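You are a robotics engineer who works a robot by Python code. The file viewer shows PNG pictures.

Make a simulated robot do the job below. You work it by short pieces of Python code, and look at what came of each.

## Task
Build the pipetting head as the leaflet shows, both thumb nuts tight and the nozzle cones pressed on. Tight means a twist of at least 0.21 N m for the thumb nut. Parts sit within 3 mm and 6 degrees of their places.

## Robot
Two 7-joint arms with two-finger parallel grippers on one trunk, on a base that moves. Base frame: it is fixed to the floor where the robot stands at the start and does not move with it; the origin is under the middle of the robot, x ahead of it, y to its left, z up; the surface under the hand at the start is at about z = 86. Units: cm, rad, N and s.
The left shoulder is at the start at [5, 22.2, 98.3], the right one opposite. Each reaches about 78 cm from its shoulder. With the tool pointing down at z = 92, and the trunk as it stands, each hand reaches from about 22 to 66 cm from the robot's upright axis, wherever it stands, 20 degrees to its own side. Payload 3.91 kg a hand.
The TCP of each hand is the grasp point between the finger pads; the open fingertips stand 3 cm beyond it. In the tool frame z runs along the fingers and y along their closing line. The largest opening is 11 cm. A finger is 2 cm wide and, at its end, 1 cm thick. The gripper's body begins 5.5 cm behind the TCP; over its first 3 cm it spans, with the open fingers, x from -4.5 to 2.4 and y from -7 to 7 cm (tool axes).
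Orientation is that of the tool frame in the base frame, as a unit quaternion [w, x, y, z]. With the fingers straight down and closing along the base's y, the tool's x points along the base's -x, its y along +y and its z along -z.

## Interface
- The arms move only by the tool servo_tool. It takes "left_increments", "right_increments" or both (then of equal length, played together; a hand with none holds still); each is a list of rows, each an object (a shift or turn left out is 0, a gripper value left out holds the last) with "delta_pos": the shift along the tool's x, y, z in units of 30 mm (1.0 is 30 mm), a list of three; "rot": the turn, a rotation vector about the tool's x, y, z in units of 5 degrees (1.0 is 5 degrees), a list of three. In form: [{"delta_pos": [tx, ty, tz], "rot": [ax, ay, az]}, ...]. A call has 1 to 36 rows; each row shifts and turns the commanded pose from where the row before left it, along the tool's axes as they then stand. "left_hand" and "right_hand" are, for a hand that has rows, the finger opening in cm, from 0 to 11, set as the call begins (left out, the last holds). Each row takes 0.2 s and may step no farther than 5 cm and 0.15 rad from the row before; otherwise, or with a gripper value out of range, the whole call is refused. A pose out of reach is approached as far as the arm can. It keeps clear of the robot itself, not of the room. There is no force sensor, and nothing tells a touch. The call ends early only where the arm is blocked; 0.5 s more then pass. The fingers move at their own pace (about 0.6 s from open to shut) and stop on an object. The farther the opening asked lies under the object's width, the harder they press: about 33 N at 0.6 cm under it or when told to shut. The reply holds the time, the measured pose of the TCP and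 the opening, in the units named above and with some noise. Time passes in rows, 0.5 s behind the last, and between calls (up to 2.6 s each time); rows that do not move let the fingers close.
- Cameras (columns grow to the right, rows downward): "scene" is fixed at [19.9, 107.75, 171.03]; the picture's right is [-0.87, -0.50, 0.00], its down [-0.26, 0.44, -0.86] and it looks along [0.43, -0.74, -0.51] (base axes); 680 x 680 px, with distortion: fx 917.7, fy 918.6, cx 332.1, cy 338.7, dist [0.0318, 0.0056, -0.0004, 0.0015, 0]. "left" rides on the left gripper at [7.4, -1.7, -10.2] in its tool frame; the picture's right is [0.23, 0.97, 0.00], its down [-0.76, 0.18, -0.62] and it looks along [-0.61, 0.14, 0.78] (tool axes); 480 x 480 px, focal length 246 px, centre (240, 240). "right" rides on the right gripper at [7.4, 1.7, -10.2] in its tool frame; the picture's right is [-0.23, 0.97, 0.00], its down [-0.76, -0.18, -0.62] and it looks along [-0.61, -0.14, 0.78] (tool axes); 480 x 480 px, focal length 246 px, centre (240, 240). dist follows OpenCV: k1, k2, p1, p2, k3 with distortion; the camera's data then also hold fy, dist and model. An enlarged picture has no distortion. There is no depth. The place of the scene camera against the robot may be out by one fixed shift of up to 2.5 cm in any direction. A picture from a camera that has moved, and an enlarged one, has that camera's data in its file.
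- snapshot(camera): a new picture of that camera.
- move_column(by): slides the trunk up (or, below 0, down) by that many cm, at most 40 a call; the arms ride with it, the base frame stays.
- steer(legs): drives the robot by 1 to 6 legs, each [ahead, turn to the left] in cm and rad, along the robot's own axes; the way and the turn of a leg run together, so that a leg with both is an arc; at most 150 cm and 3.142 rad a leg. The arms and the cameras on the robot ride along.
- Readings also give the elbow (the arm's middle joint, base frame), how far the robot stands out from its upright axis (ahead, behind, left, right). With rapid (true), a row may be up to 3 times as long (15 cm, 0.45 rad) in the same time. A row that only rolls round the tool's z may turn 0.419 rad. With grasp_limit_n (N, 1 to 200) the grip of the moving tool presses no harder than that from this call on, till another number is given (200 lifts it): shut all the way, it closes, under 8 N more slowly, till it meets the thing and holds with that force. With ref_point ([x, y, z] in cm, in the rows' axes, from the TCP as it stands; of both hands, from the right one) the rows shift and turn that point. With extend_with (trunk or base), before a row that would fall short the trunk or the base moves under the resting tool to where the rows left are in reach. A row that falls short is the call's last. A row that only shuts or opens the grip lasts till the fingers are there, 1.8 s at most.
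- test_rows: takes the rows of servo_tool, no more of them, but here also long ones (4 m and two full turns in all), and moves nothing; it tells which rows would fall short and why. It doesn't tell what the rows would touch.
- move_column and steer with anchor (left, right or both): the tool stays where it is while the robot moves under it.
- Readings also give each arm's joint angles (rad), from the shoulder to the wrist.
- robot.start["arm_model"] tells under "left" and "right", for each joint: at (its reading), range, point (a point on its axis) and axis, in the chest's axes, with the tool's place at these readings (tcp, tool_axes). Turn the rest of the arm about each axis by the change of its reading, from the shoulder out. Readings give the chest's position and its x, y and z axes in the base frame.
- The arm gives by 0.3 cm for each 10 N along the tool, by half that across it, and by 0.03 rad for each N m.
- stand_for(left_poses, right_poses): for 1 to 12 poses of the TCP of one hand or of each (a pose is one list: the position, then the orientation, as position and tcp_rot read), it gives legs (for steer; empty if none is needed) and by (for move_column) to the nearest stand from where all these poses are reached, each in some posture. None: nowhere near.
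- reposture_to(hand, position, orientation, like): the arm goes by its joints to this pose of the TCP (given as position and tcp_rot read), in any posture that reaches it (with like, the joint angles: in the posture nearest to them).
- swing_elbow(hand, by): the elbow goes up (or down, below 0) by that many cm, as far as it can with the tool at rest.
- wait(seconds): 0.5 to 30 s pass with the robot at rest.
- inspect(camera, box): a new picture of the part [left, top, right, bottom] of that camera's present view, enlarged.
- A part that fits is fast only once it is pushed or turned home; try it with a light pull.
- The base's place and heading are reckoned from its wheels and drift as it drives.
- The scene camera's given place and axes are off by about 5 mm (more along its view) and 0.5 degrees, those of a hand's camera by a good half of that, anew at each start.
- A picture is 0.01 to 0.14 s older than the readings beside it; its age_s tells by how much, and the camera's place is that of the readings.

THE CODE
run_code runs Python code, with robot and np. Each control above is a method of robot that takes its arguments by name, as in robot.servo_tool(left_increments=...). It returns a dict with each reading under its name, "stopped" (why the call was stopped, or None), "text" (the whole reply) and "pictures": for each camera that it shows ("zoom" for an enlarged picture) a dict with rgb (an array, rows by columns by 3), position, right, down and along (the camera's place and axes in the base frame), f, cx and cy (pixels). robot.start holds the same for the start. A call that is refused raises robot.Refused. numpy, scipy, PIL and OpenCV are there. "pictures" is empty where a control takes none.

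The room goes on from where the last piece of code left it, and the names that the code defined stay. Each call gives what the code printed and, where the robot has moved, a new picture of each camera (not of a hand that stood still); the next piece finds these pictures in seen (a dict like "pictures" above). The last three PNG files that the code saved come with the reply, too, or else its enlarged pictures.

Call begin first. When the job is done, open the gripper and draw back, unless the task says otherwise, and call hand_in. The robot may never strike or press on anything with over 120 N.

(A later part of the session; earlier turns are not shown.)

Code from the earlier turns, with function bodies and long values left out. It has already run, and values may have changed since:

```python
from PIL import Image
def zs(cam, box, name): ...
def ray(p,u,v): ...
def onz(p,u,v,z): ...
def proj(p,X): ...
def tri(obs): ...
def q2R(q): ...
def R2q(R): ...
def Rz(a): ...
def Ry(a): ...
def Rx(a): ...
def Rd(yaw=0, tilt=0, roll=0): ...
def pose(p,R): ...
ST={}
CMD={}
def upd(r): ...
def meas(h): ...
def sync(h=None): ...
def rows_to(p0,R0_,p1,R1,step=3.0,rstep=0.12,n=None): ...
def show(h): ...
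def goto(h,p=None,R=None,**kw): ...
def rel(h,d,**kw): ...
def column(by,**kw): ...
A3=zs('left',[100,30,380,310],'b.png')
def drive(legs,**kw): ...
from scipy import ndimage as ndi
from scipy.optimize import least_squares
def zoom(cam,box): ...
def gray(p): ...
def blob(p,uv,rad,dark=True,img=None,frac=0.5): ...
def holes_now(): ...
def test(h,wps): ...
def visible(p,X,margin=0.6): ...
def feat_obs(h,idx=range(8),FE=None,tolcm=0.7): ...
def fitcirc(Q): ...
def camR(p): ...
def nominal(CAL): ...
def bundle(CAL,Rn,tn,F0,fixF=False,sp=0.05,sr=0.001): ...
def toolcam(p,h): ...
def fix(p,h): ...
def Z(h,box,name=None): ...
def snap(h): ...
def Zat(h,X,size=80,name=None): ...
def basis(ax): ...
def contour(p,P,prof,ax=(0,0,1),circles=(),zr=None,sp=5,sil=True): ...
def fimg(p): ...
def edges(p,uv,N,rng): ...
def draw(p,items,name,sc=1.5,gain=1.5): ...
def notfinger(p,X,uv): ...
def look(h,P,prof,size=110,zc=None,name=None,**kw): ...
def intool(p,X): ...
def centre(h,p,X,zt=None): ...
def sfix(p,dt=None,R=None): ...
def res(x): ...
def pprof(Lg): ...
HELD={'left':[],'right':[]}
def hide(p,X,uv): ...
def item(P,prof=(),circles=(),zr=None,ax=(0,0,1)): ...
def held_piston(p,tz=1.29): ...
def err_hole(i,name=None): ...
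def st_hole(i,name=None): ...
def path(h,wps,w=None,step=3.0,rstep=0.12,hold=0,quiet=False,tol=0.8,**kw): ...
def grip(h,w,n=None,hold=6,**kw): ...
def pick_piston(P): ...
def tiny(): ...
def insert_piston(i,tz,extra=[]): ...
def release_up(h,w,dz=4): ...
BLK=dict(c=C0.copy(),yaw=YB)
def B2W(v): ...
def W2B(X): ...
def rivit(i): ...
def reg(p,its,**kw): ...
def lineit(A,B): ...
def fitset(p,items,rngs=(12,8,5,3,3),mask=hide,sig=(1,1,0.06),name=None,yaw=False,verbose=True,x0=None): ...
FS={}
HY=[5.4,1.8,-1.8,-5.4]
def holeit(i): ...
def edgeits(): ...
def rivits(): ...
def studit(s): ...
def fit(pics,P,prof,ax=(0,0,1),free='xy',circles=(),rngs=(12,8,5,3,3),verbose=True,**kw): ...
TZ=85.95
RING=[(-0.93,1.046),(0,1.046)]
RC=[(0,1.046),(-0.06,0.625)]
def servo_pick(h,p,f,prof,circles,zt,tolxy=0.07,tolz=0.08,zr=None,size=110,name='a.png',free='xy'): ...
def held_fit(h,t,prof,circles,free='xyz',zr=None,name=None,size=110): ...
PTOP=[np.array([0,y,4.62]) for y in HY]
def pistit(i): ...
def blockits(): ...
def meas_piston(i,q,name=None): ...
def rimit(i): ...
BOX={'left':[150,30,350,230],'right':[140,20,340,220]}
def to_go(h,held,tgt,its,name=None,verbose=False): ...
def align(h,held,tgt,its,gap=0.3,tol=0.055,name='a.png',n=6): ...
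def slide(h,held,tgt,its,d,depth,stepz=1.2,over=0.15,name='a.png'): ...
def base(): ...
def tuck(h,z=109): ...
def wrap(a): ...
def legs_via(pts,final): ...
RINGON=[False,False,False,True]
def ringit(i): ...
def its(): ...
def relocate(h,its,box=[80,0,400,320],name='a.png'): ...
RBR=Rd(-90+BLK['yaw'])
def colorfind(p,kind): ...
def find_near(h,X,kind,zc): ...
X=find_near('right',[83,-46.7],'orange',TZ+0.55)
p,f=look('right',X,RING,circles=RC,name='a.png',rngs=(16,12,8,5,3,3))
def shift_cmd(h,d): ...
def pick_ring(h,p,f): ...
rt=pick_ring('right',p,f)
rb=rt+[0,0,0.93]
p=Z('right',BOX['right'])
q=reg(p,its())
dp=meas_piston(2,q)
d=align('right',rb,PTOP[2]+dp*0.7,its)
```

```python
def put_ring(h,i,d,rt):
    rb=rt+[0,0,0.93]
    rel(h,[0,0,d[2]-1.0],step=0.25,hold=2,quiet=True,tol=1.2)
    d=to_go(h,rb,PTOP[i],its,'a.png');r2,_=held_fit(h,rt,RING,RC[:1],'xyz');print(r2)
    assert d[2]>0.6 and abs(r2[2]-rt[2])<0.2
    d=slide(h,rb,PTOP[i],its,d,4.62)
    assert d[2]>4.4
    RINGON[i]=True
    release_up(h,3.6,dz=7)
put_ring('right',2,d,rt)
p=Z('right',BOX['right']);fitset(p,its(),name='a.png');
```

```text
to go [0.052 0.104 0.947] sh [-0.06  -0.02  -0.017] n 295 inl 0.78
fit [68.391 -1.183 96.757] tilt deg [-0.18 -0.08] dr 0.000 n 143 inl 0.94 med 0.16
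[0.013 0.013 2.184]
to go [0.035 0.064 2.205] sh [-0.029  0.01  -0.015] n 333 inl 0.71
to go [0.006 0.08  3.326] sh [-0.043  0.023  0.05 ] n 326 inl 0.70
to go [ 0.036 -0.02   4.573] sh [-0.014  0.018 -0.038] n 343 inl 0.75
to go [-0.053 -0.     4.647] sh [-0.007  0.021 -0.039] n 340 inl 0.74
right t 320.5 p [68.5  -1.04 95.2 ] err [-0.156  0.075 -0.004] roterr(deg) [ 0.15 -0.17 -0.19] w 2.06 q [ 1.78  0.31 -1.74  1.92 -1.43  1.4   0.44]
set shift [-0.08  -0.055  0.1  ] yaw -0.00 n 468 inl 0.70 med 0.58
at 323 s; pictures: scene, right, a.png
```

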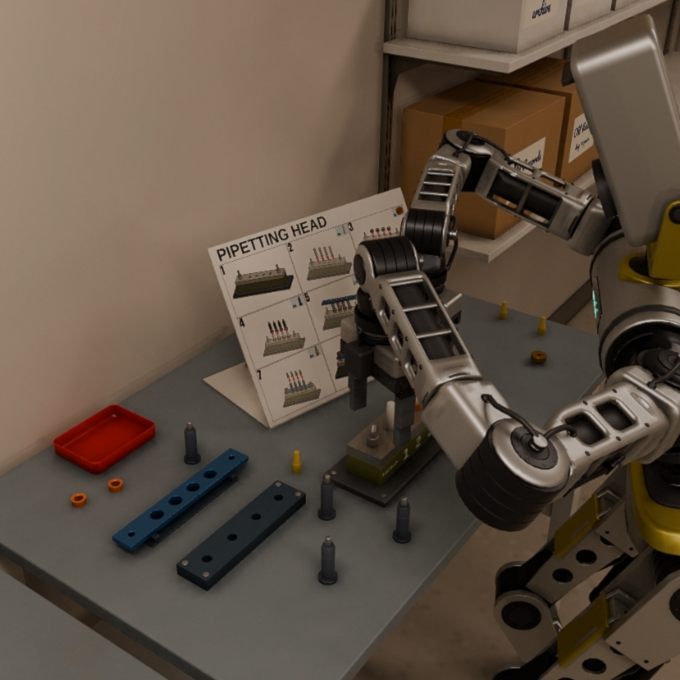

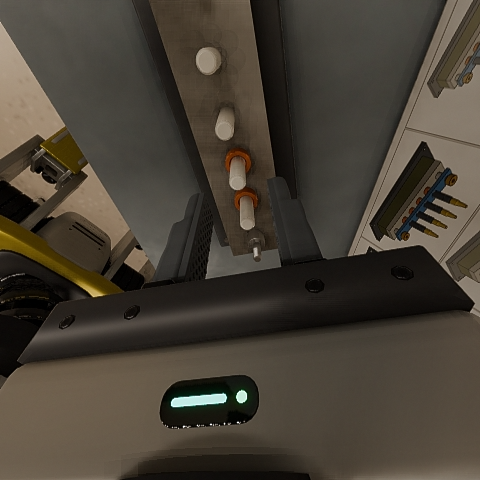

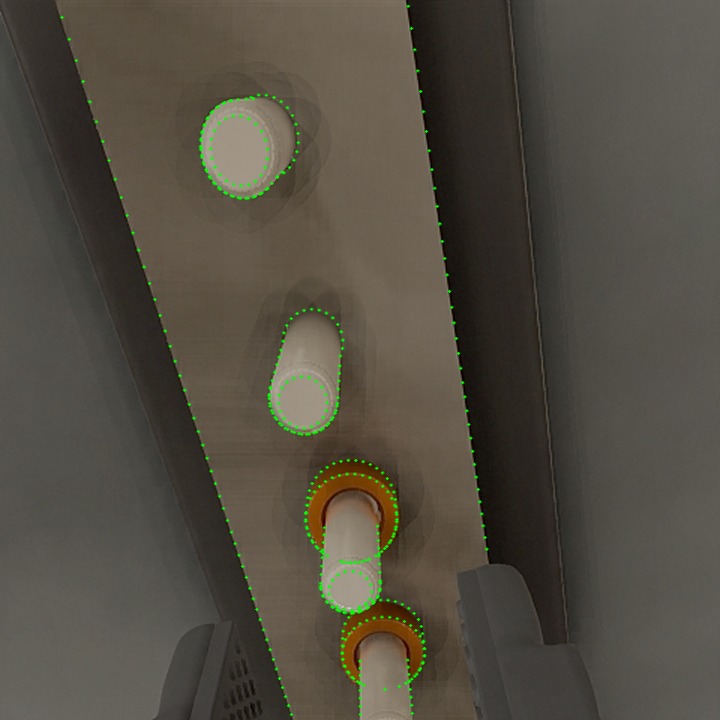

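```python
shift_cmd('right',[-0.2,0.1,0])
HELD['right']=[]
path('right',[([68.5,-3,106],None),([69,-25,106],Rd(-50)),([74,-45,102],Rd(-20)),([84,-47,95],Rd(-5,25))],w=6,hold=3)
print(ST['right_elbow'])
N1=Zat('right',[90.5,-44.7,87.5],80,'a.png');N2=Zat('right',[102,-47,86.8],80,'b.png')
```

```text
right t 328.5 p [ 83.78 -47.2   95.08] err [-0.22 -0.2   0.08] roterr(deg) [-0.19  0.03  0.02] w 6.02 q [ 1.67  1.82 -1.67  2.07 -1.88  1.24 -2.44]
[50.78, -60.32, 112.09]
at 329 s; pictures: scene, right, a.png, b.png
```

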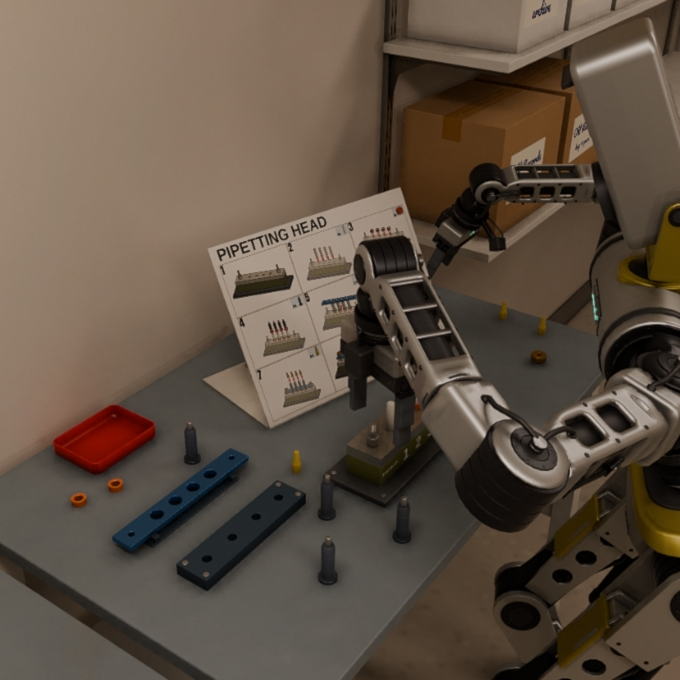

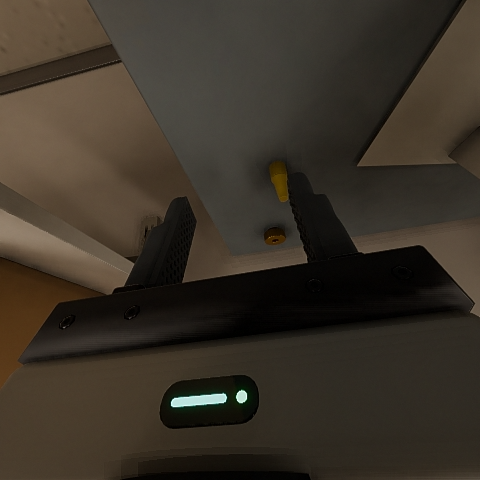

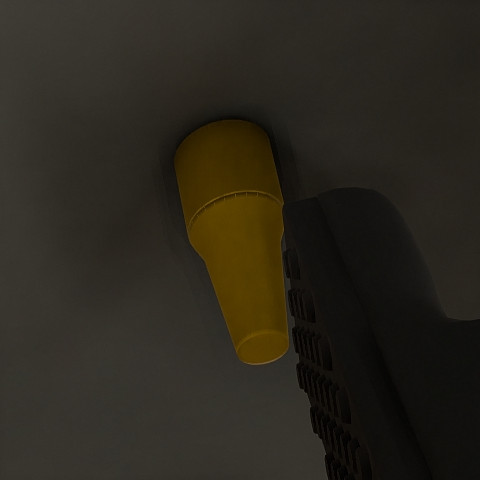

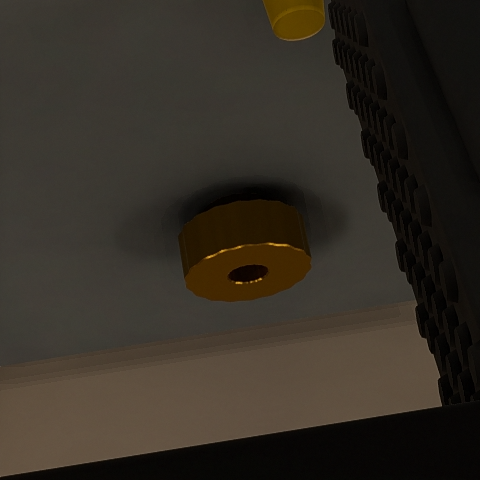

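```python
goto('right',[89,-49,96],Rd(0,10),w=9,hold=3)
print(ST['right_elbow'])
N3=Zat('right',[90.5,-44.7,87.5],90,'a.png');N4=Zat('right',[102,-47,86.8],80,'b.png')
```

```text
right t 329.9 p [ 89.   -48.94  96.05] err [0.   0.06 0.05] roterr(deg) [-0.24 -0.1   0.09] w 9.03 q [ 1.67  1.54 -1.62  1.61 -1.64  1.46 -2.75]
[58.46, -58.2, 112.95]
at 330 s; pictures: scene, right, a.png, b.png
```

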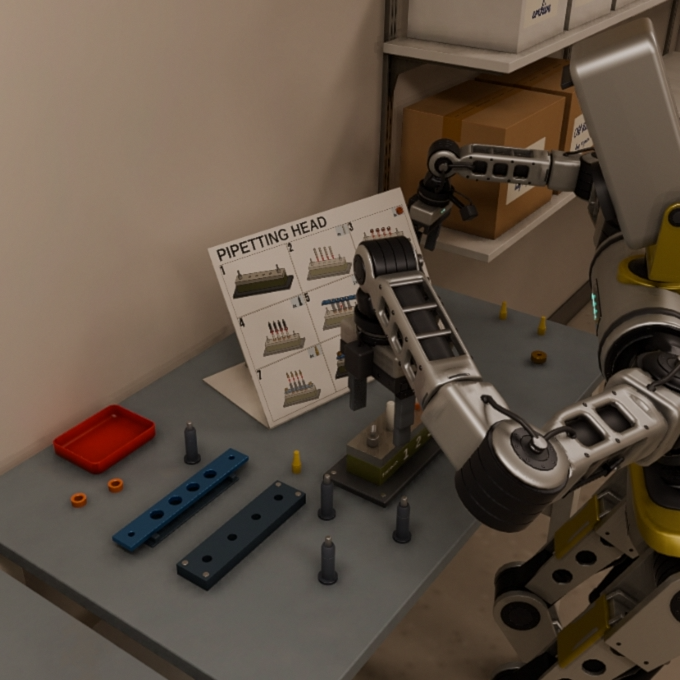

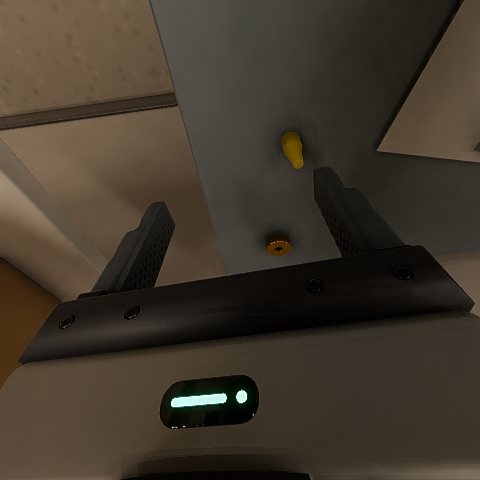

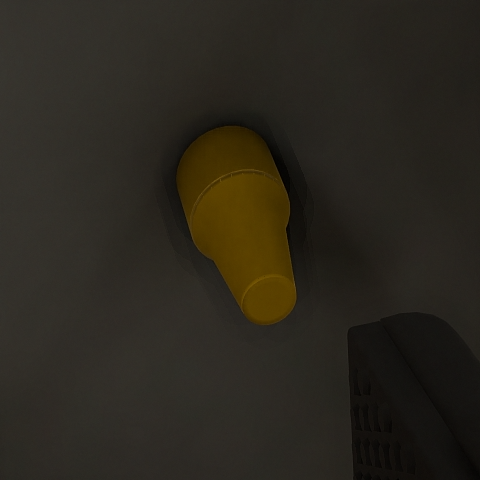

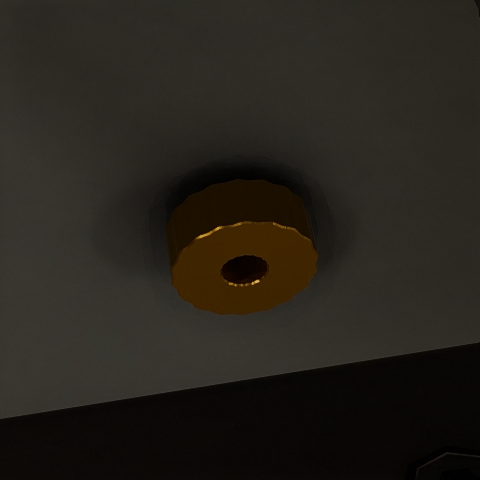

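```python
Xc,e=tri([(N1,263,349),(N3,269,301)]);print('cone top',Xc,e)
Xn,e=tri([(N2,248,273),(N4,245,269)]);print('nut top',Xn,e)
def fitprof(pics,P,mk,par,circ=None,rngs=(10,6,4,3,3),fixz=None):
    """fit position and profile parameters"""
    P=np.array(P,float);par=np.array(par,float)
    for rng in rngs:
        D=[]
        for p in pics:
            pr=mk(par);L,N=contour(p,P,pr,circles=circ(par) if circ else ())
            uv=proj(p,P+L);o,ok,st=edges(p,uv,N,rng)
            if p['h']!='scene': ok&=p.get('okf',lambda uv:np.ones(len(uv),bool))(uv)
            # express samples by (segment, fraction, angle)
            pa=np.array(pr+(list(circ(par)) if circ else []));rr=np.linalg.norm(L[:,:2],axis=1);an=np.arctan2(L[:,1],L[:,0])
            prs=[(k,k+1) for k in range(len(pr)-1)]+[(k,k) for k in range(len(pr),len(pa))]
            best=[]
            for z,r in zip(L[:,2],rr):
                c=[]
                for a,b in prs:
                    v=pa[b]-pa[a];t=0 if a==b else np.clip(((z-pa[a,0])*v[0]+(r-pa[a,1])*v[1])/(v@v),0,1);c.append((np.linalg.norm(pa[a]+t*v-[z,r])-1e-4*(a==b),a,b,t))
                best.append(min(c)[1:])
            best=np.array(best);D.append((p,best[ok],an[ok],N[ok],(uv+o[:,None]*N)[ok]))
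        def res(x):
            pp=par+x[3:];pa=np.array(mk(pp)+(list(circ(pp)) if circ else []));o=[]
            for p,b,an,N,E in D:
                zr=pa[b[:,0].astype(int)]*(1-b[:,2:3])+pa[b[:,1].astype(int)]*b[:,2:3]
                o.append(((proj(p,P+x[:3]+np.c_[zr[:,1]*np.cos(an),zr[:,1]*np.sin(an),zr[:,0]])-E)*N).sum(1))
            return np.concatenate(o+[x*np.r_[0.3,0.3,100 if fixz else 0.3,[2]*len(par)]])
        s=least_squares(res,np.zeros(3+len(par)),loss='cauchy',f_scale=max(0.7,rng/4));P=P+s.x[:3];par=par+s.x[3:]
    print('P',P,'par',par,'inl %.2f'%np.mean(np.abs(s.fun)<1));return P,par
mkc=lambda a:[(0,a[0]),(a[1],a[0]),(a[2],a[3]),(a[4],a[5])]
Pc,pc=fitprof([N1,N3],[Xc[0],Xc[1],TZ],mkc,[0.72,1.3,1.9,0.56,Xc[2]-TZ,0.34],circ=lambda a:[(a[1],a[0]),(a[4],a[5])],rngs=(14,10,6,4,3,3))
mkn=lambda a:[(-a[1],a[0]),(0,a[0])]
Pn,pn=fitprof([N2,N4],Xn,mkn,[1.3,1.1,0.42],circ=lambda a:[(0,a[0]),(0,a[2])],rngs=(14,10,6,4,3,3))
Image.fromarray(np.hstack([draw(g,[(Pc,mkc(pc))],None,sc=2,gain=2.2)[200:800,250:750] for g in (N1,N3)])).save('a.png')
Image.fromarray(np.hstack([draw(g,[(Pn,mkn(pn),(0,0,1),[(0,pn[0]),(0,pn[2])])],None,sc=2,gain=2.2)[250:750,250:750] for g in (N2,N4)])).save('b.png')
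```

```text
cone top [ 90.234 -44.717  89.526] [0.0011012647569839397, 0.0011012647570048488]
nut top [101.934 -47.026  87.506] [0.009595492016492114, 0.009595492016497582]
P [ 90.236 -44.714  85.98 ] par [0.721 1.331 1.807 0.549 3.509 0.368] inl 0.87
P [101.976 -47.033  87.489] par [1.372 1.047 0.425] inl 0.94
at 330 s; pictures: a.png, b.png
```

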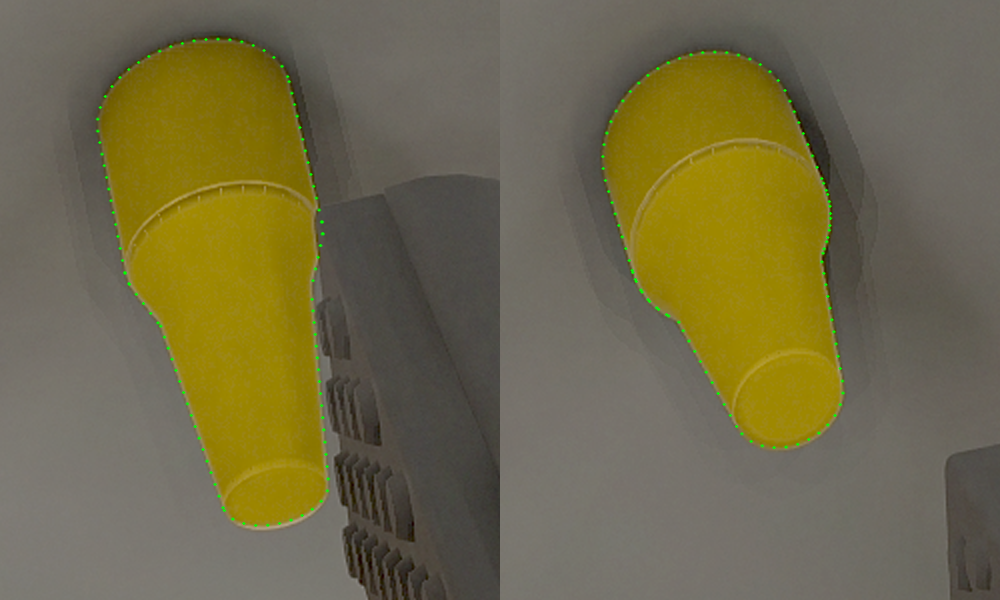

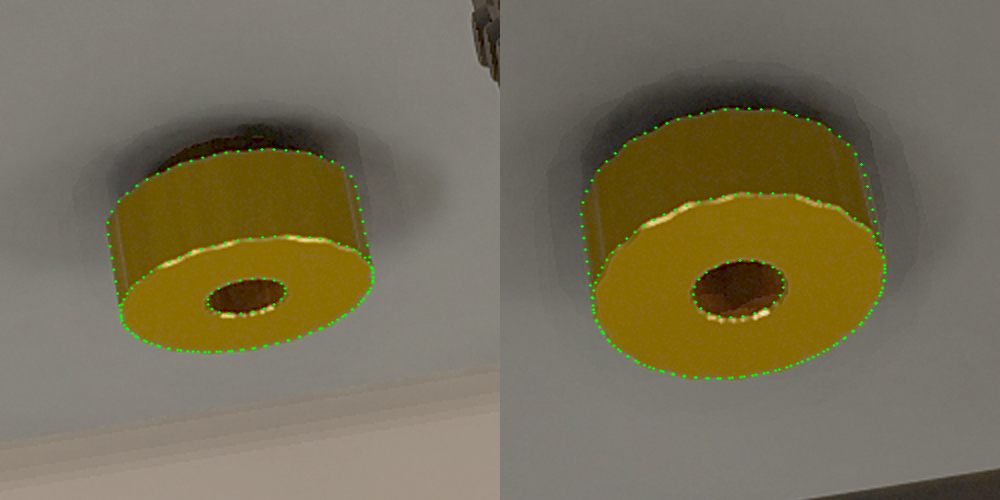

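```python
CONE0=[(0,0.72),(1.33,0.72),(1.81,0.55),(3.52,0.37)]
CONE=[(z-0.8,r) for z,r in CONE0];CC=[(0.53,0.72),(2.72,0.37)]
Rt_=Rd(3,12);X=np.array([90.236,-44.714,TZ+0.8])
goto('right',X-2.5*Rt_[:,2]+[0,0,4.0],Rt_,w=4,hold=3)
print(ST['right_elbow'])
p,f=look('right',X,CONE,circles=CC,name='a.png');print(intool(p,f[0]))
Z('scene',[340,110,520,290],'b.png');
```

```text
right t 331.4 p [ 89.84 -44.82  93.15] err [ 0.123 -0.079 -0.045] roterr(deg) [-0.3  -0.07 -0.15] w 6.95 q [ 1.61  1.49 -1.65  1.68 -1.67  1.35 -2.67]
[59.63, -57.21, 112.9]
fit [ 90.315 -44.651  86.75 ] tilt deg [0. 0.] dr 0.000 n 182 inl 0.95 med 0.26
[0.949 0.156 6.379]
at 333 s; pictures: scene, right, a.png, b.png
```

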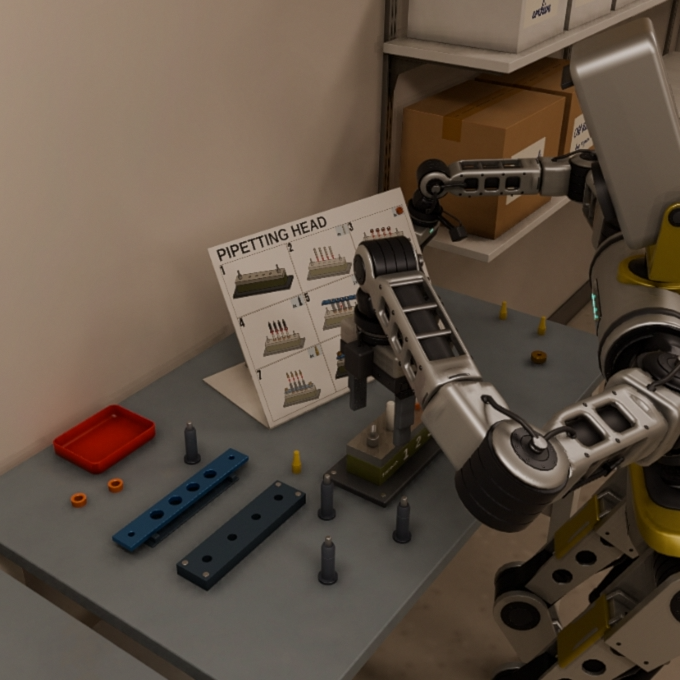

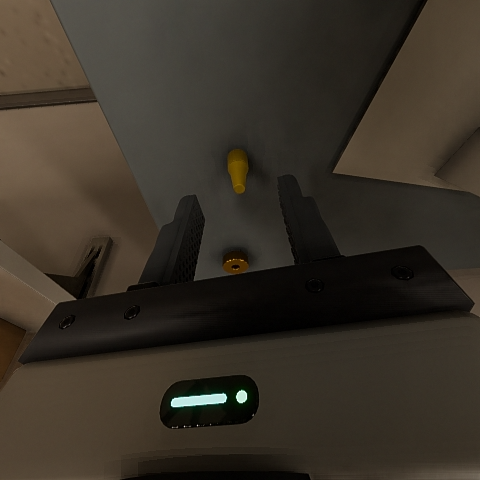

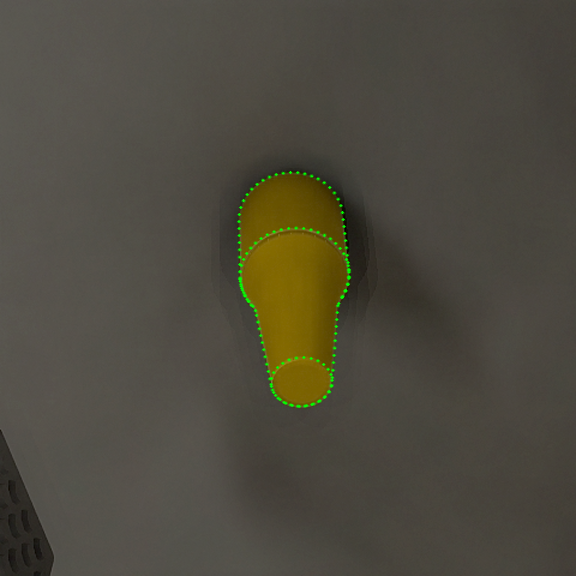

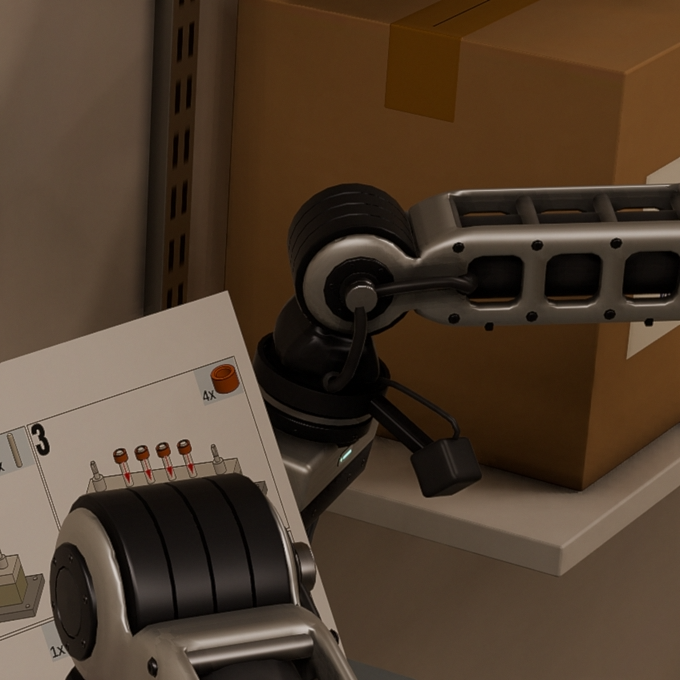

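```python
def servo_pick(h,p,f,prof,circles,zt,tolxy=0.07,tolz=0.08,zr=None,size=110,name='a.png',free='xy'):
    t,d=centre(h,p,f[0],zt)
    assert np.linalg.norm(d[:2])<1.0
    path(h,[(CMD[h][0]+[d[0],d[1],0],None),(CMD[h][0]+d+[0,0,0.3],None,1.2)],hold=3,quiet=True)
    for k in range(5):
        p,f=look(h,f[0],prof,circles=circles,zr=zr,size=size,name=name,verbose=False,free=free)
        t,d=centre(h,p,f[0],zt);print('in tool',t)
        if np.linalg.norm(t[:2])<tolxy and abs(t[2]-zt)<tolz or k==4: break
        rel(h,d*0.85,hold=3,quiet=True)
    return p,f,t
upd(robot.wait(seconds=0.5));print(ST['right_grip_width'])
p,f,t=servo_pick('right',p,f,CONE,CC,2.5,tolz=0.12)
grip('right',0,12);assert 1.1<ST['right_grip_width']<1.6
zpick=CMD['right'][0][2];zread=meas('right')[0][2]
rel('right',[0,0,2.5],step=1.2,hold=2)
s=snap('right');p,f=look('right',s['pt']+s['Rt']@t,CONE,circles=CC,name='b.png',free='xyab');print(intool(p,f[0]))
```

```text
4.25
in tool [-0.031 -0.08   2.671]
in tool [-0.047  0.003  2.618]
right t 340.3 p [ 89.55 -44.73  89.36] err [-0.1   -0.055 -0.007] roterr(deg) [-0.21 -0.07  0.09] w 1.37 q [ 1.52  1.48 -1.68  1.68 -1.7   1.23 -2.65]
right t 341.4 p [ 89.66 -44.78  92.  ] err [ 0.01  -0.105  0.133] roterr(deg) [-0.18 -0.06 -0.14] w 1.37 q [ 1.56  1.5  -1.64  1.7  -1.68  1.31 -2.66]
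fit [ 90.227 -44.651  89.356] tilt deg [ 0.09 -0.03] dr 0.000 n 116 inl 0.78 med 0.30
[-0.06   0.018  2.621]
at 341 s; pictures: scene, right, a.png, b.png
```

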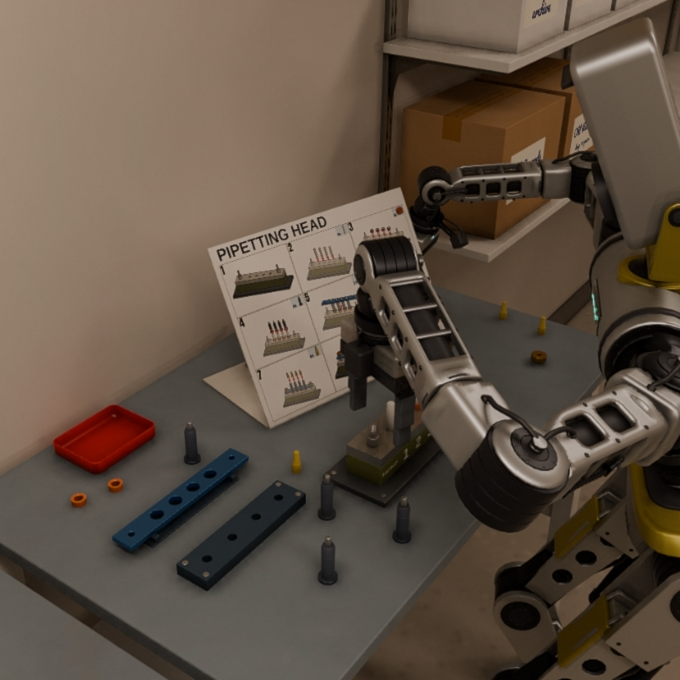

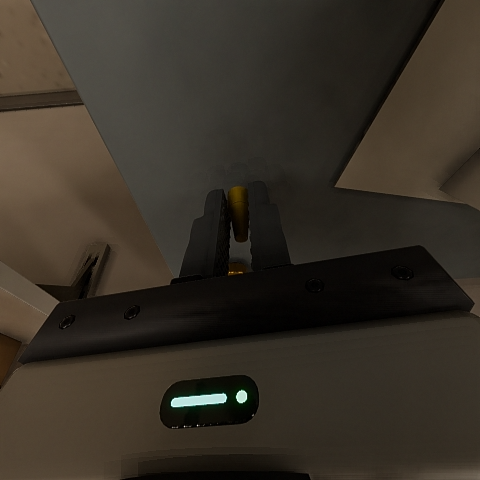

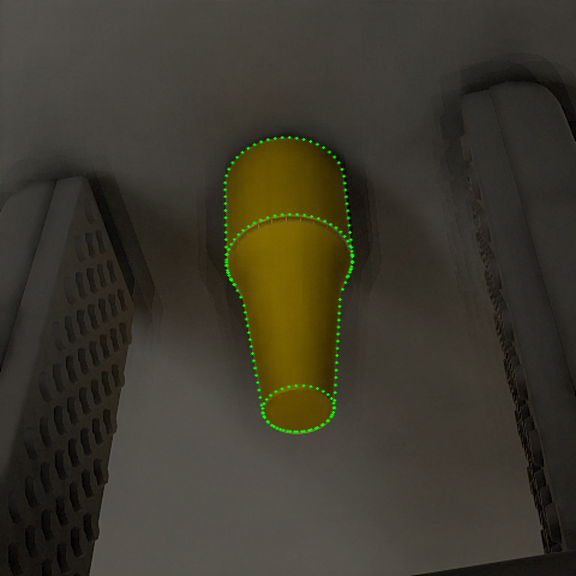

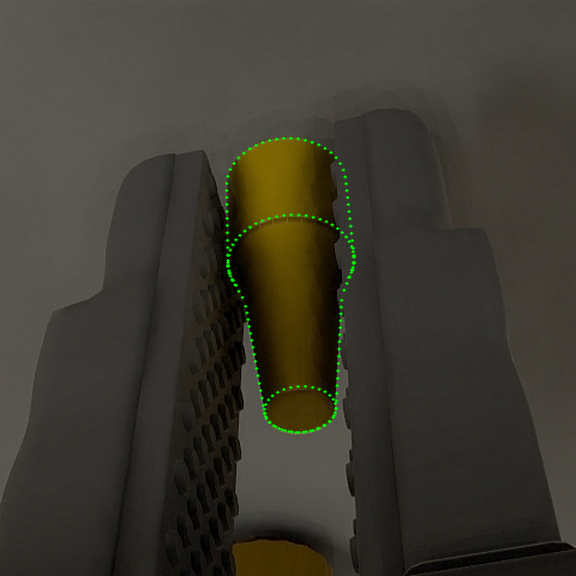

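```python
wp=[([80,-47,96],Rd(-10,12)),([72,-43,99],Rd(-45,12)),([69,-36,98],Rd(-90,12)),([68.5,-31,93],Rd(-120,12))]
test('right',wp)
path('right',wp,hold=2)
goto('right',[68.5,-31,zpick+0.4],step=1,hold=2)
goto('right',[68.5,-31,zpick-0.2],step=0.2,hold=2);print(zread)
```

```text
every row is in reach
right t 346.5 p [ 68.5  -30.83  93.26] err [0.   0.17 0.26] roterr(deg) [-0.21 -0.07 -0.15] w 1.37 q [ 1.44  1.36 -1.52  2.43 -1.58  1.74  0.35]
right t 347.8 p [ 68.42 -30.91  89.87] err [-0.08   0.09   0.103] roterr(deg) [-0.2  -0.05  0.01] w 1.37 q [ 1.36  1.35 -1.57  2.41 -1.69  1.66  0.34]
right t 348.9 p [ 68.6  -30.97  89.4 ] err [0.1   0.03  0.233] roterr(deg) [-0.16  0.11 -0.01] w 1.37 q [ 1.35  1.34 -1.58  2.4  -1.71  1.66  0.34]
89.36
at 349 s; pictures: scene, right
```

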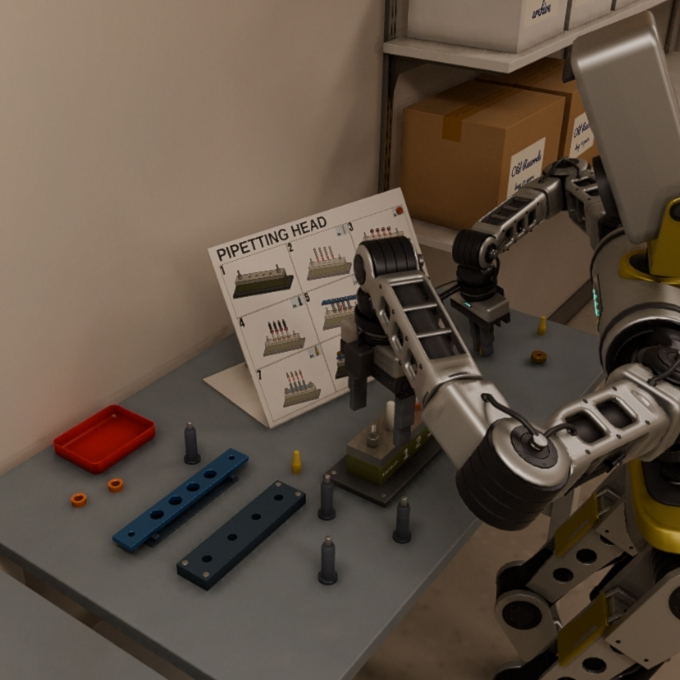

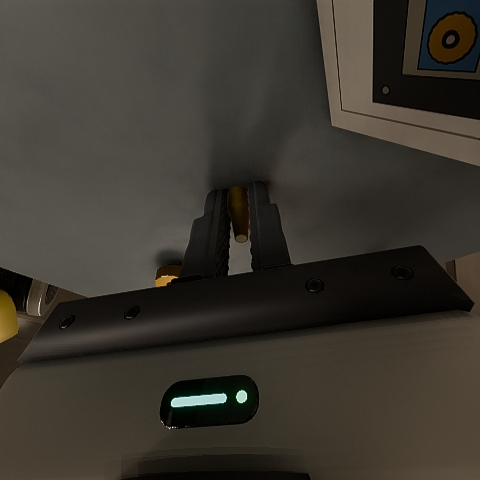

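```python
rel('right',[0,0,-0.1],hold=2)
grip('right',4,200,hold=3)
rel('right',[0,0,6],step=1.5,hold=2)
CONE4=find_near('right',[68.2,-31.5],'yellow',TZ+1.6);print(CONE4)
NUT=[(-0.52,1.38),(0.52,1.38)];NC=[(0.52,1.38),(0.52,0.425)]
Xn=np.array([101.976,-47.033,86.97]);Rt_=Rd(-3,12)
wp=[([69,-36,99],Rd(-90,12)),([72,-43,100],Rd(-45,12)),([80,-48,97],Rd(-10,12)),([92,-48,94],Rt_),(Xn-2.45*Rt_[:,2]+[0,0,2.5],Rt_)]
test('right',wp)
path('right',wp,w=5.2,hold=3);print(ST['right_elbow'])
p,f=look('right',Xn,NUT,circles=NC,name='a.png',free='xyz',rngs=(16,12,8,5,3,3));print(intool(p,f[0]))
```

```text
right t 349.6 p [ 68.59 -30.97  89.4 ] err [0.09  0.03  0.333] roterr(deg) [-0.26  0.05 -0.  ] w 1.37 q [ 1.35  1.34 -1.58  2.4  -1.71  1.66  0.34]
right t 350.8 p [ 68.47 -31.01  89.18] err [-0.03  -0.01   0.113] roterr(deg) [-0.16  0.11 -0.01] w 3.96 q [ 1.34  1.34 -1.58  2.4  -1.71  1.65  0.34]
right t 352.1 p [ 68.43 -31.09  95.19] err [-0.07  -0.09   0.123] roterr(deg) [-0.2  -0.05  0.01] w 3.97 q [ 1.47  1.36 -1.45  2.42 -1.5   1.8   0.34]
[ 68.201 -31.611  87.55 ]
every row is in reach
right t 358.2 p [101.36 -47.08  92.02] err [-0.107 -0.074  0.154] roterr(deg) [-0.37 -0.05 -0.04] w 5.16 q [ 1.44  1.1  -1.49  0.98 -1.66  1.3  -2.89]
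[68.71, -50.49, 112.5]
fit [102.001 -46.978  86.908] tilt deg [0. 0.] dr 0.000 n 270 inl 0.76 med 0.65
[0.41  0.223 5.119]
at 358 s; pictures: scene, right, a.png
```

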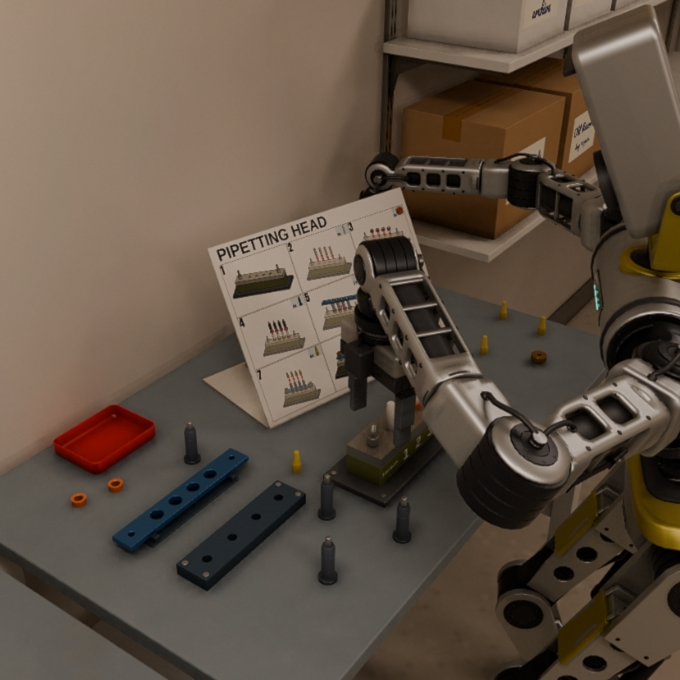

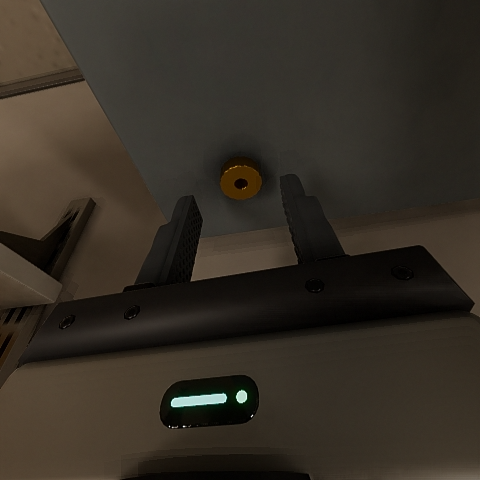

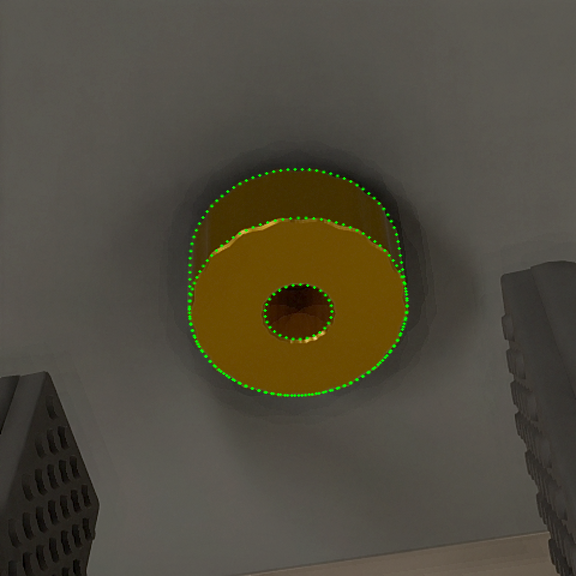

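```python
p,f,t=servo_pick('right',p,f,NUT,NC,2.35,tolz=0.12,free='xyz')
grip('right',0,15);assert 2.4<ST['right_grip_width']<3
zpick=CMD['right'][0][2];zread=meas('right')[0][2]
rel('right',[0,0,3],step=1.2,hold=2)
s=snap('right');p,f=look('right',s['pt']+s['Rt']@t,NUT,circles=NC,name='b.png',free='xyz');print(intool(p,f[0]))
wp=[([92,-48,95],None),([80,-48,97],Rd(-10,12)),([72,-43,100],Rd(-45,12)),([69,-34,99],Rd(-90,12)),([66,-23.5,96],Rd(-120,12))]
path('right',wp,hold=2)
goto('right',[66,-23.5,zpick+0.4],step=1.5,hold=2)
goto('right',[66,-23.5,zpick-0.2],step=0.2,hold=2);print(zread)
```

```text
in tool [ 0.157 -0.255  2.407]
in tool [0.026 0.003 2.468]
right t 363.6 p [101.46 -46.95  89.31] err [-0.069  0.069  0.012] roterr(deg) [-0.37 -0.05 -0.04] w 2.75 q [ 1.38  1.08 -1.49  0.95 -1.65  1.24 -2.89]
right t 364.7 p [101.42 -47.01  92.34] err [-0.109  0.009  0.042] roterr(deg) [-0.37 -0.05 -0.04] w 2.75 q [ 1.45  1.11 -1.47  0.98 -1.67  1.33 -2.88]
fit [101.922 -47.089  89.84 ] tilt deg [0. 0.] dr 0.000 n 244 inl 0.59 med 0.84
[-0.007  0.006  2.504]
right t 370.8 p [ 66.09 -23.64  95.95] err [ 0.09 -0.14 -0.05] roterr(deg) [-0.15 -0.15  0.01] w 2.75 q [ 1.4   1.03 -1.38  2.43 -1.46  1.83  0.68]
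right t 372.3 p [ 66.05 -23.37  89.67] err [ 0.05   0.13  -0.028] roterr(deg) [-0.13 -0.13  0.27] w 2.75 q [ 1.27  1.02 -1.48  2.41 -1.67  1.75  0.66]
right t 373.4 p [ 65.99 -23.54  89.28] err [-0.01  -0.04   0.182] roterr(deg) [-0.23 -0.18  0.28] w 2.75 q [ 1.26  1.03 -1.48  2.41 -1.69  1.74  0.65]
89.31
at 373 s; pictures: scene, right, a.png, b.png
```

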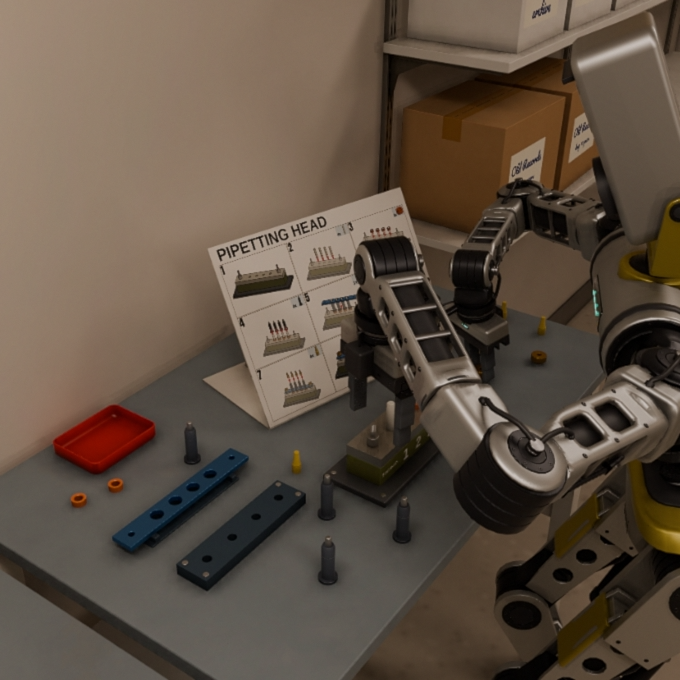

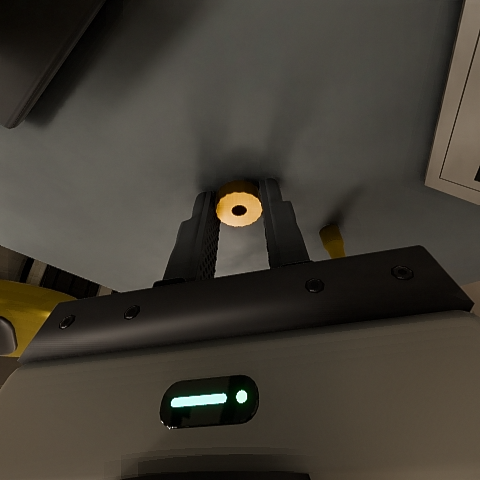

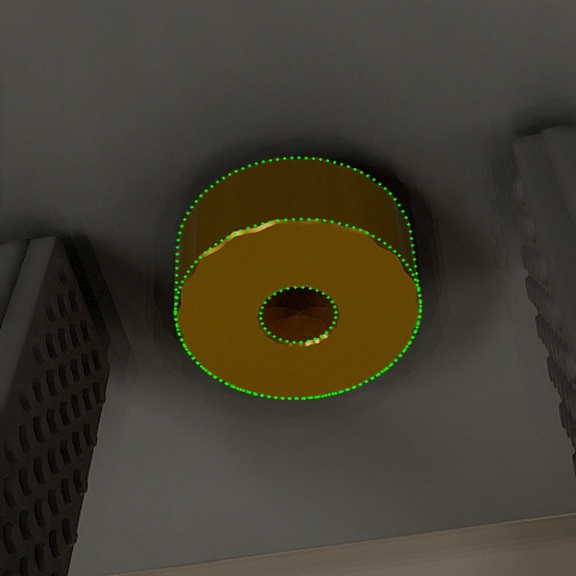

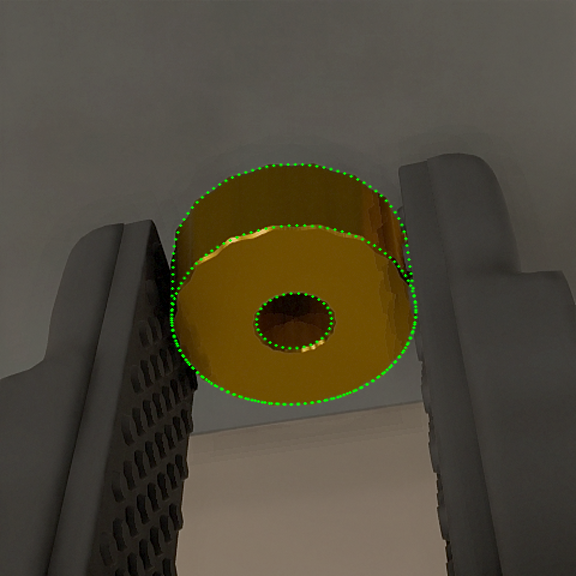

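```python
rel('right',[0,0,-0.08],hold=2)
grip('right',5.5,200,hold=3)
rel('right',[0,0,7],step=1.5,hold=2)
s=snap('right');NUT2=np.array([65.7,-24.0,86.97]);p,f=look('right',NUT2,NUT,circles=NC,name='b.png',rngs=(20,16,12,8,5,3,3));NUT2=f[0]
a3=dict(A3);a3.update(f=245.7,cx=240,cy=240)
print('behind',onz(a3,408,151,0),onz(a3,86,127,0),onz(a3,357,200,0),onz(a3,436,287,80))
b,a=base()
path('right',[([67,-24,104],Rd(-90,0)),([68,-28,107],Rd(a-45))],quiet=True)
L=[[-22,0]];drive(L);
```

```text
right t 374.1 p [ 65.99 -23.54  89.28] err [-0.01  -0.04   0.262] roterr(deg) [-0.33 -0.24  0.29] w 2.75 q [ 1.26  1.03 -1.48  2.41 -1.69  1.74  0.65]
right t 375.3 p [ 66.08 -23.52  89.07] err [ 0.08  -0.02   0.052] roterr(deg) [-0.26 -0.25 -0.39] w 5.5 q [ 1.25  1.03 -1.48  2.41 -1.69  1.74  0.66]
right t 377.0 p [ 65.94 -23.39  96.03] err [-0.06   0.11   0.012] roterr(deg) [-0.32 -0.13 -0.24] w 5.55 q [ 1.4   1.02 -1.34  2.43 -1.43  1.86  0.71]
fit [ 65.865 -23.858  86.97 ] tilt deg [0. 0.] dr 0.000 n 239 inl 0.48 med 1.07
behind [ -54.835 -117.805   -0.   ] [-105.406   93.872    0.   ] [-120.662 -128.27     0.   ] [ -73.105 -146.895   80.   ]
t: 382.4
left_position: [42.11, 16.27, 108.68]
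left_tcp_rot: [0.001, -0.521, 0.853, -0.003]
left_grip_width: 8.02
left_joint angles: [1.759, 1.002, -1.314, 1.984, -1.297, 1.901, -1.314]
left_elbow: [20.57, 32.93, 117.91]
right_position: [47.2, -34.98, 106.99]
right_tcp_rot: [0.002, 0.233, 0.973, -0.001]
right_grip_width: 5.55
right_joint angles: [1.477, 1.278, -0.908, 2.402, -1.147, 1.969, -1.155]
right_elbow: [43.81, -61.13, 114.36]
trunk travel left (down, up): [-38.1, 10.1]
robot x, y, heading: [14.11, -18.01, 0.314]
stands out: [43.2, 29.3, 52.9, 56.9]
chest position: [13.82, -17.9, 113.83]
chest axes: [[0.9508, 0.3097, 0.0002], [-0.3097, 0.9508, 0.0], [-0.0002, -0.0001, 1.0]]
at 382 s; pictures: scene, right, left, b.png
```

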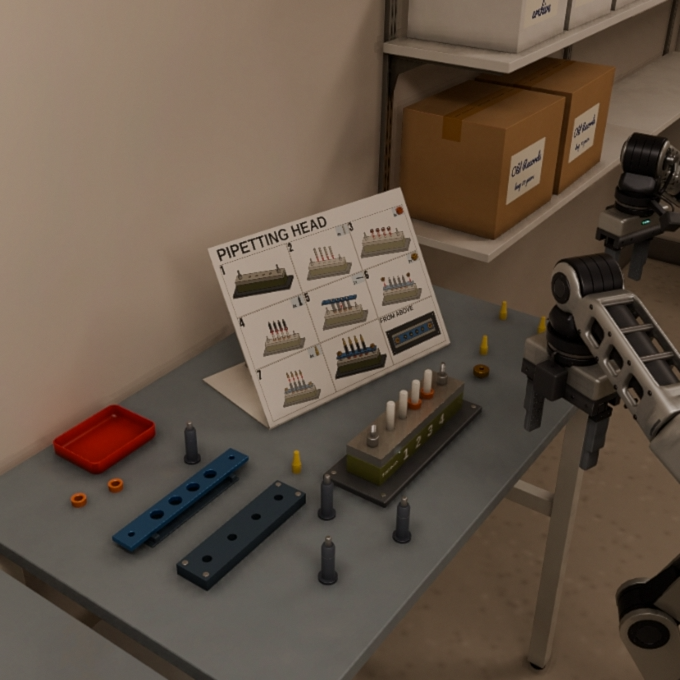

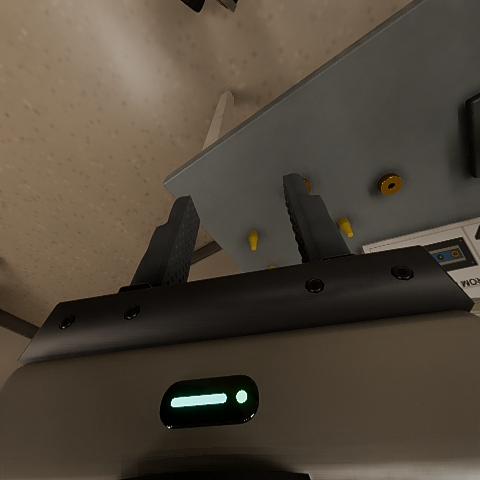

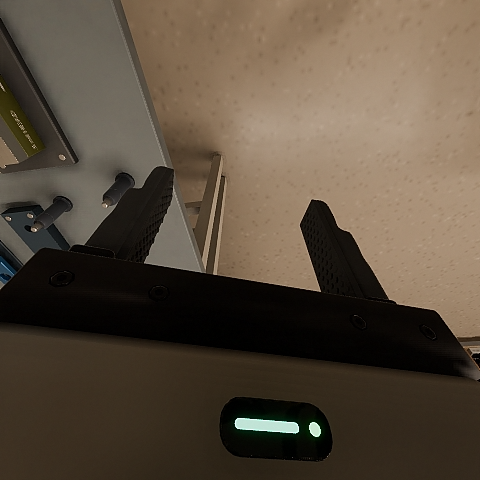

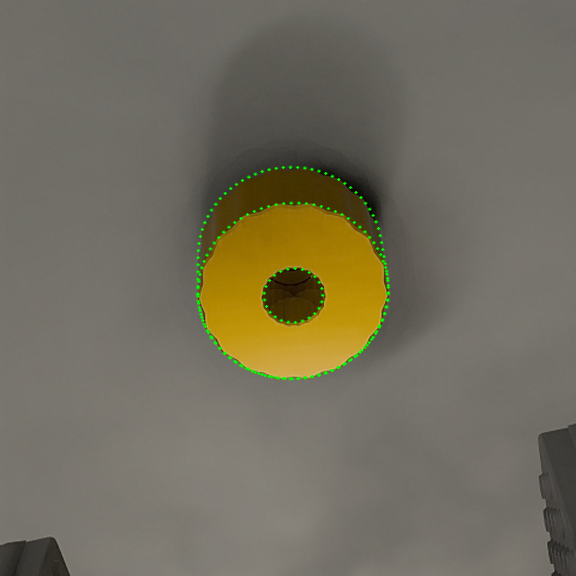

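```python
s=snap('left');print('left leg',onz(s,216,156,0))
L=legs_via([(15,19.5,False)],-10);print(L)
drive(L)
L=legs_via([(36.5,16,False)],-12);print(L)
drive(L);
```

```text
left leg [63.017 47.014  0.   ]
[[0, 1.23307377169718], [37.520557032112414, 0], [0, -1.7216066968966126]]
t: 391.9
left_position: [56.88, 33.91, 108.76]
left_tcp_rot: [0.0, -0.286, 0.958, -0.003]
left_grip_width: 8.02
left_joint angles: [1.758, 1.002, -1.312, 1.986, -1.297, 1.901, -1.314]
left_elbow: [46.43, 59.16, 117.98]
right_position: [35.92, -13.03, 107.03]
right_tcp_rot: [0.002, 0.475, 0.88, -0.001]
right_grip_width: 5.55
right_joint angles: [1.475, 1.278, -0.906, 2.4, -1.148, 1.969, -1.157]
right_elbow: [20.18, -33.99, 114.23]
trunk travel left (down, up): [-38.1, 10.1]
robot x, y, heading: [15.24, 18.36, -0.203]
stands out: [43.2, 29.3, 52.9, 56.9]
chest position: [15.27, 18.23, 113.99]
chest axes: [[0.9795, -0.2017, 0.0], [0.2017, 0.9795, -0.0001], [0.0, 0.0001, 1.0]]
[[0, 0.09244603127798312], [21.39058671472103, 0], [0, -0.09888554151730267]]
t: 394.7
left_position: [78.54, 31.43, 108.64]
left_tcp_rot: [-0.002, -0.282, 0.959, -0.003]
left_grip_width: 8.02
left_joint angles: [1.758, 1.002, -1.311, 1.984, -1.297, 1.902, -1.314]
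left_elbow: [68.18, 56.58, 117.5]
right_position: [57.11, -15.43, 107.09]
right_tcp_rot: [0.001, 0.479, 0.878, -0.001]
right_grip_width: 5.55
right_joint angles: [1.475, 1.279, -0.906, 2.402, -1.148, 1.969, -1.157]
right_elbow: [41.09, -36.21, 114.34]
trunk travel left (down, up): [-38.1, 10.1]
robot x, y, heading: [36.97, 15.93, -0.212]
stands out: [43.2, 29.3, 52.9, 56.9]
chest position: [36.98, 15.99, 113.93]
chest axes: [[0.9778, -0.2096, -0.0003], [0.2096, 0.9778, -0.0002], [0.0003, 0.0001, 1.0]]
at 395 s; pictures: scene, right, left
```

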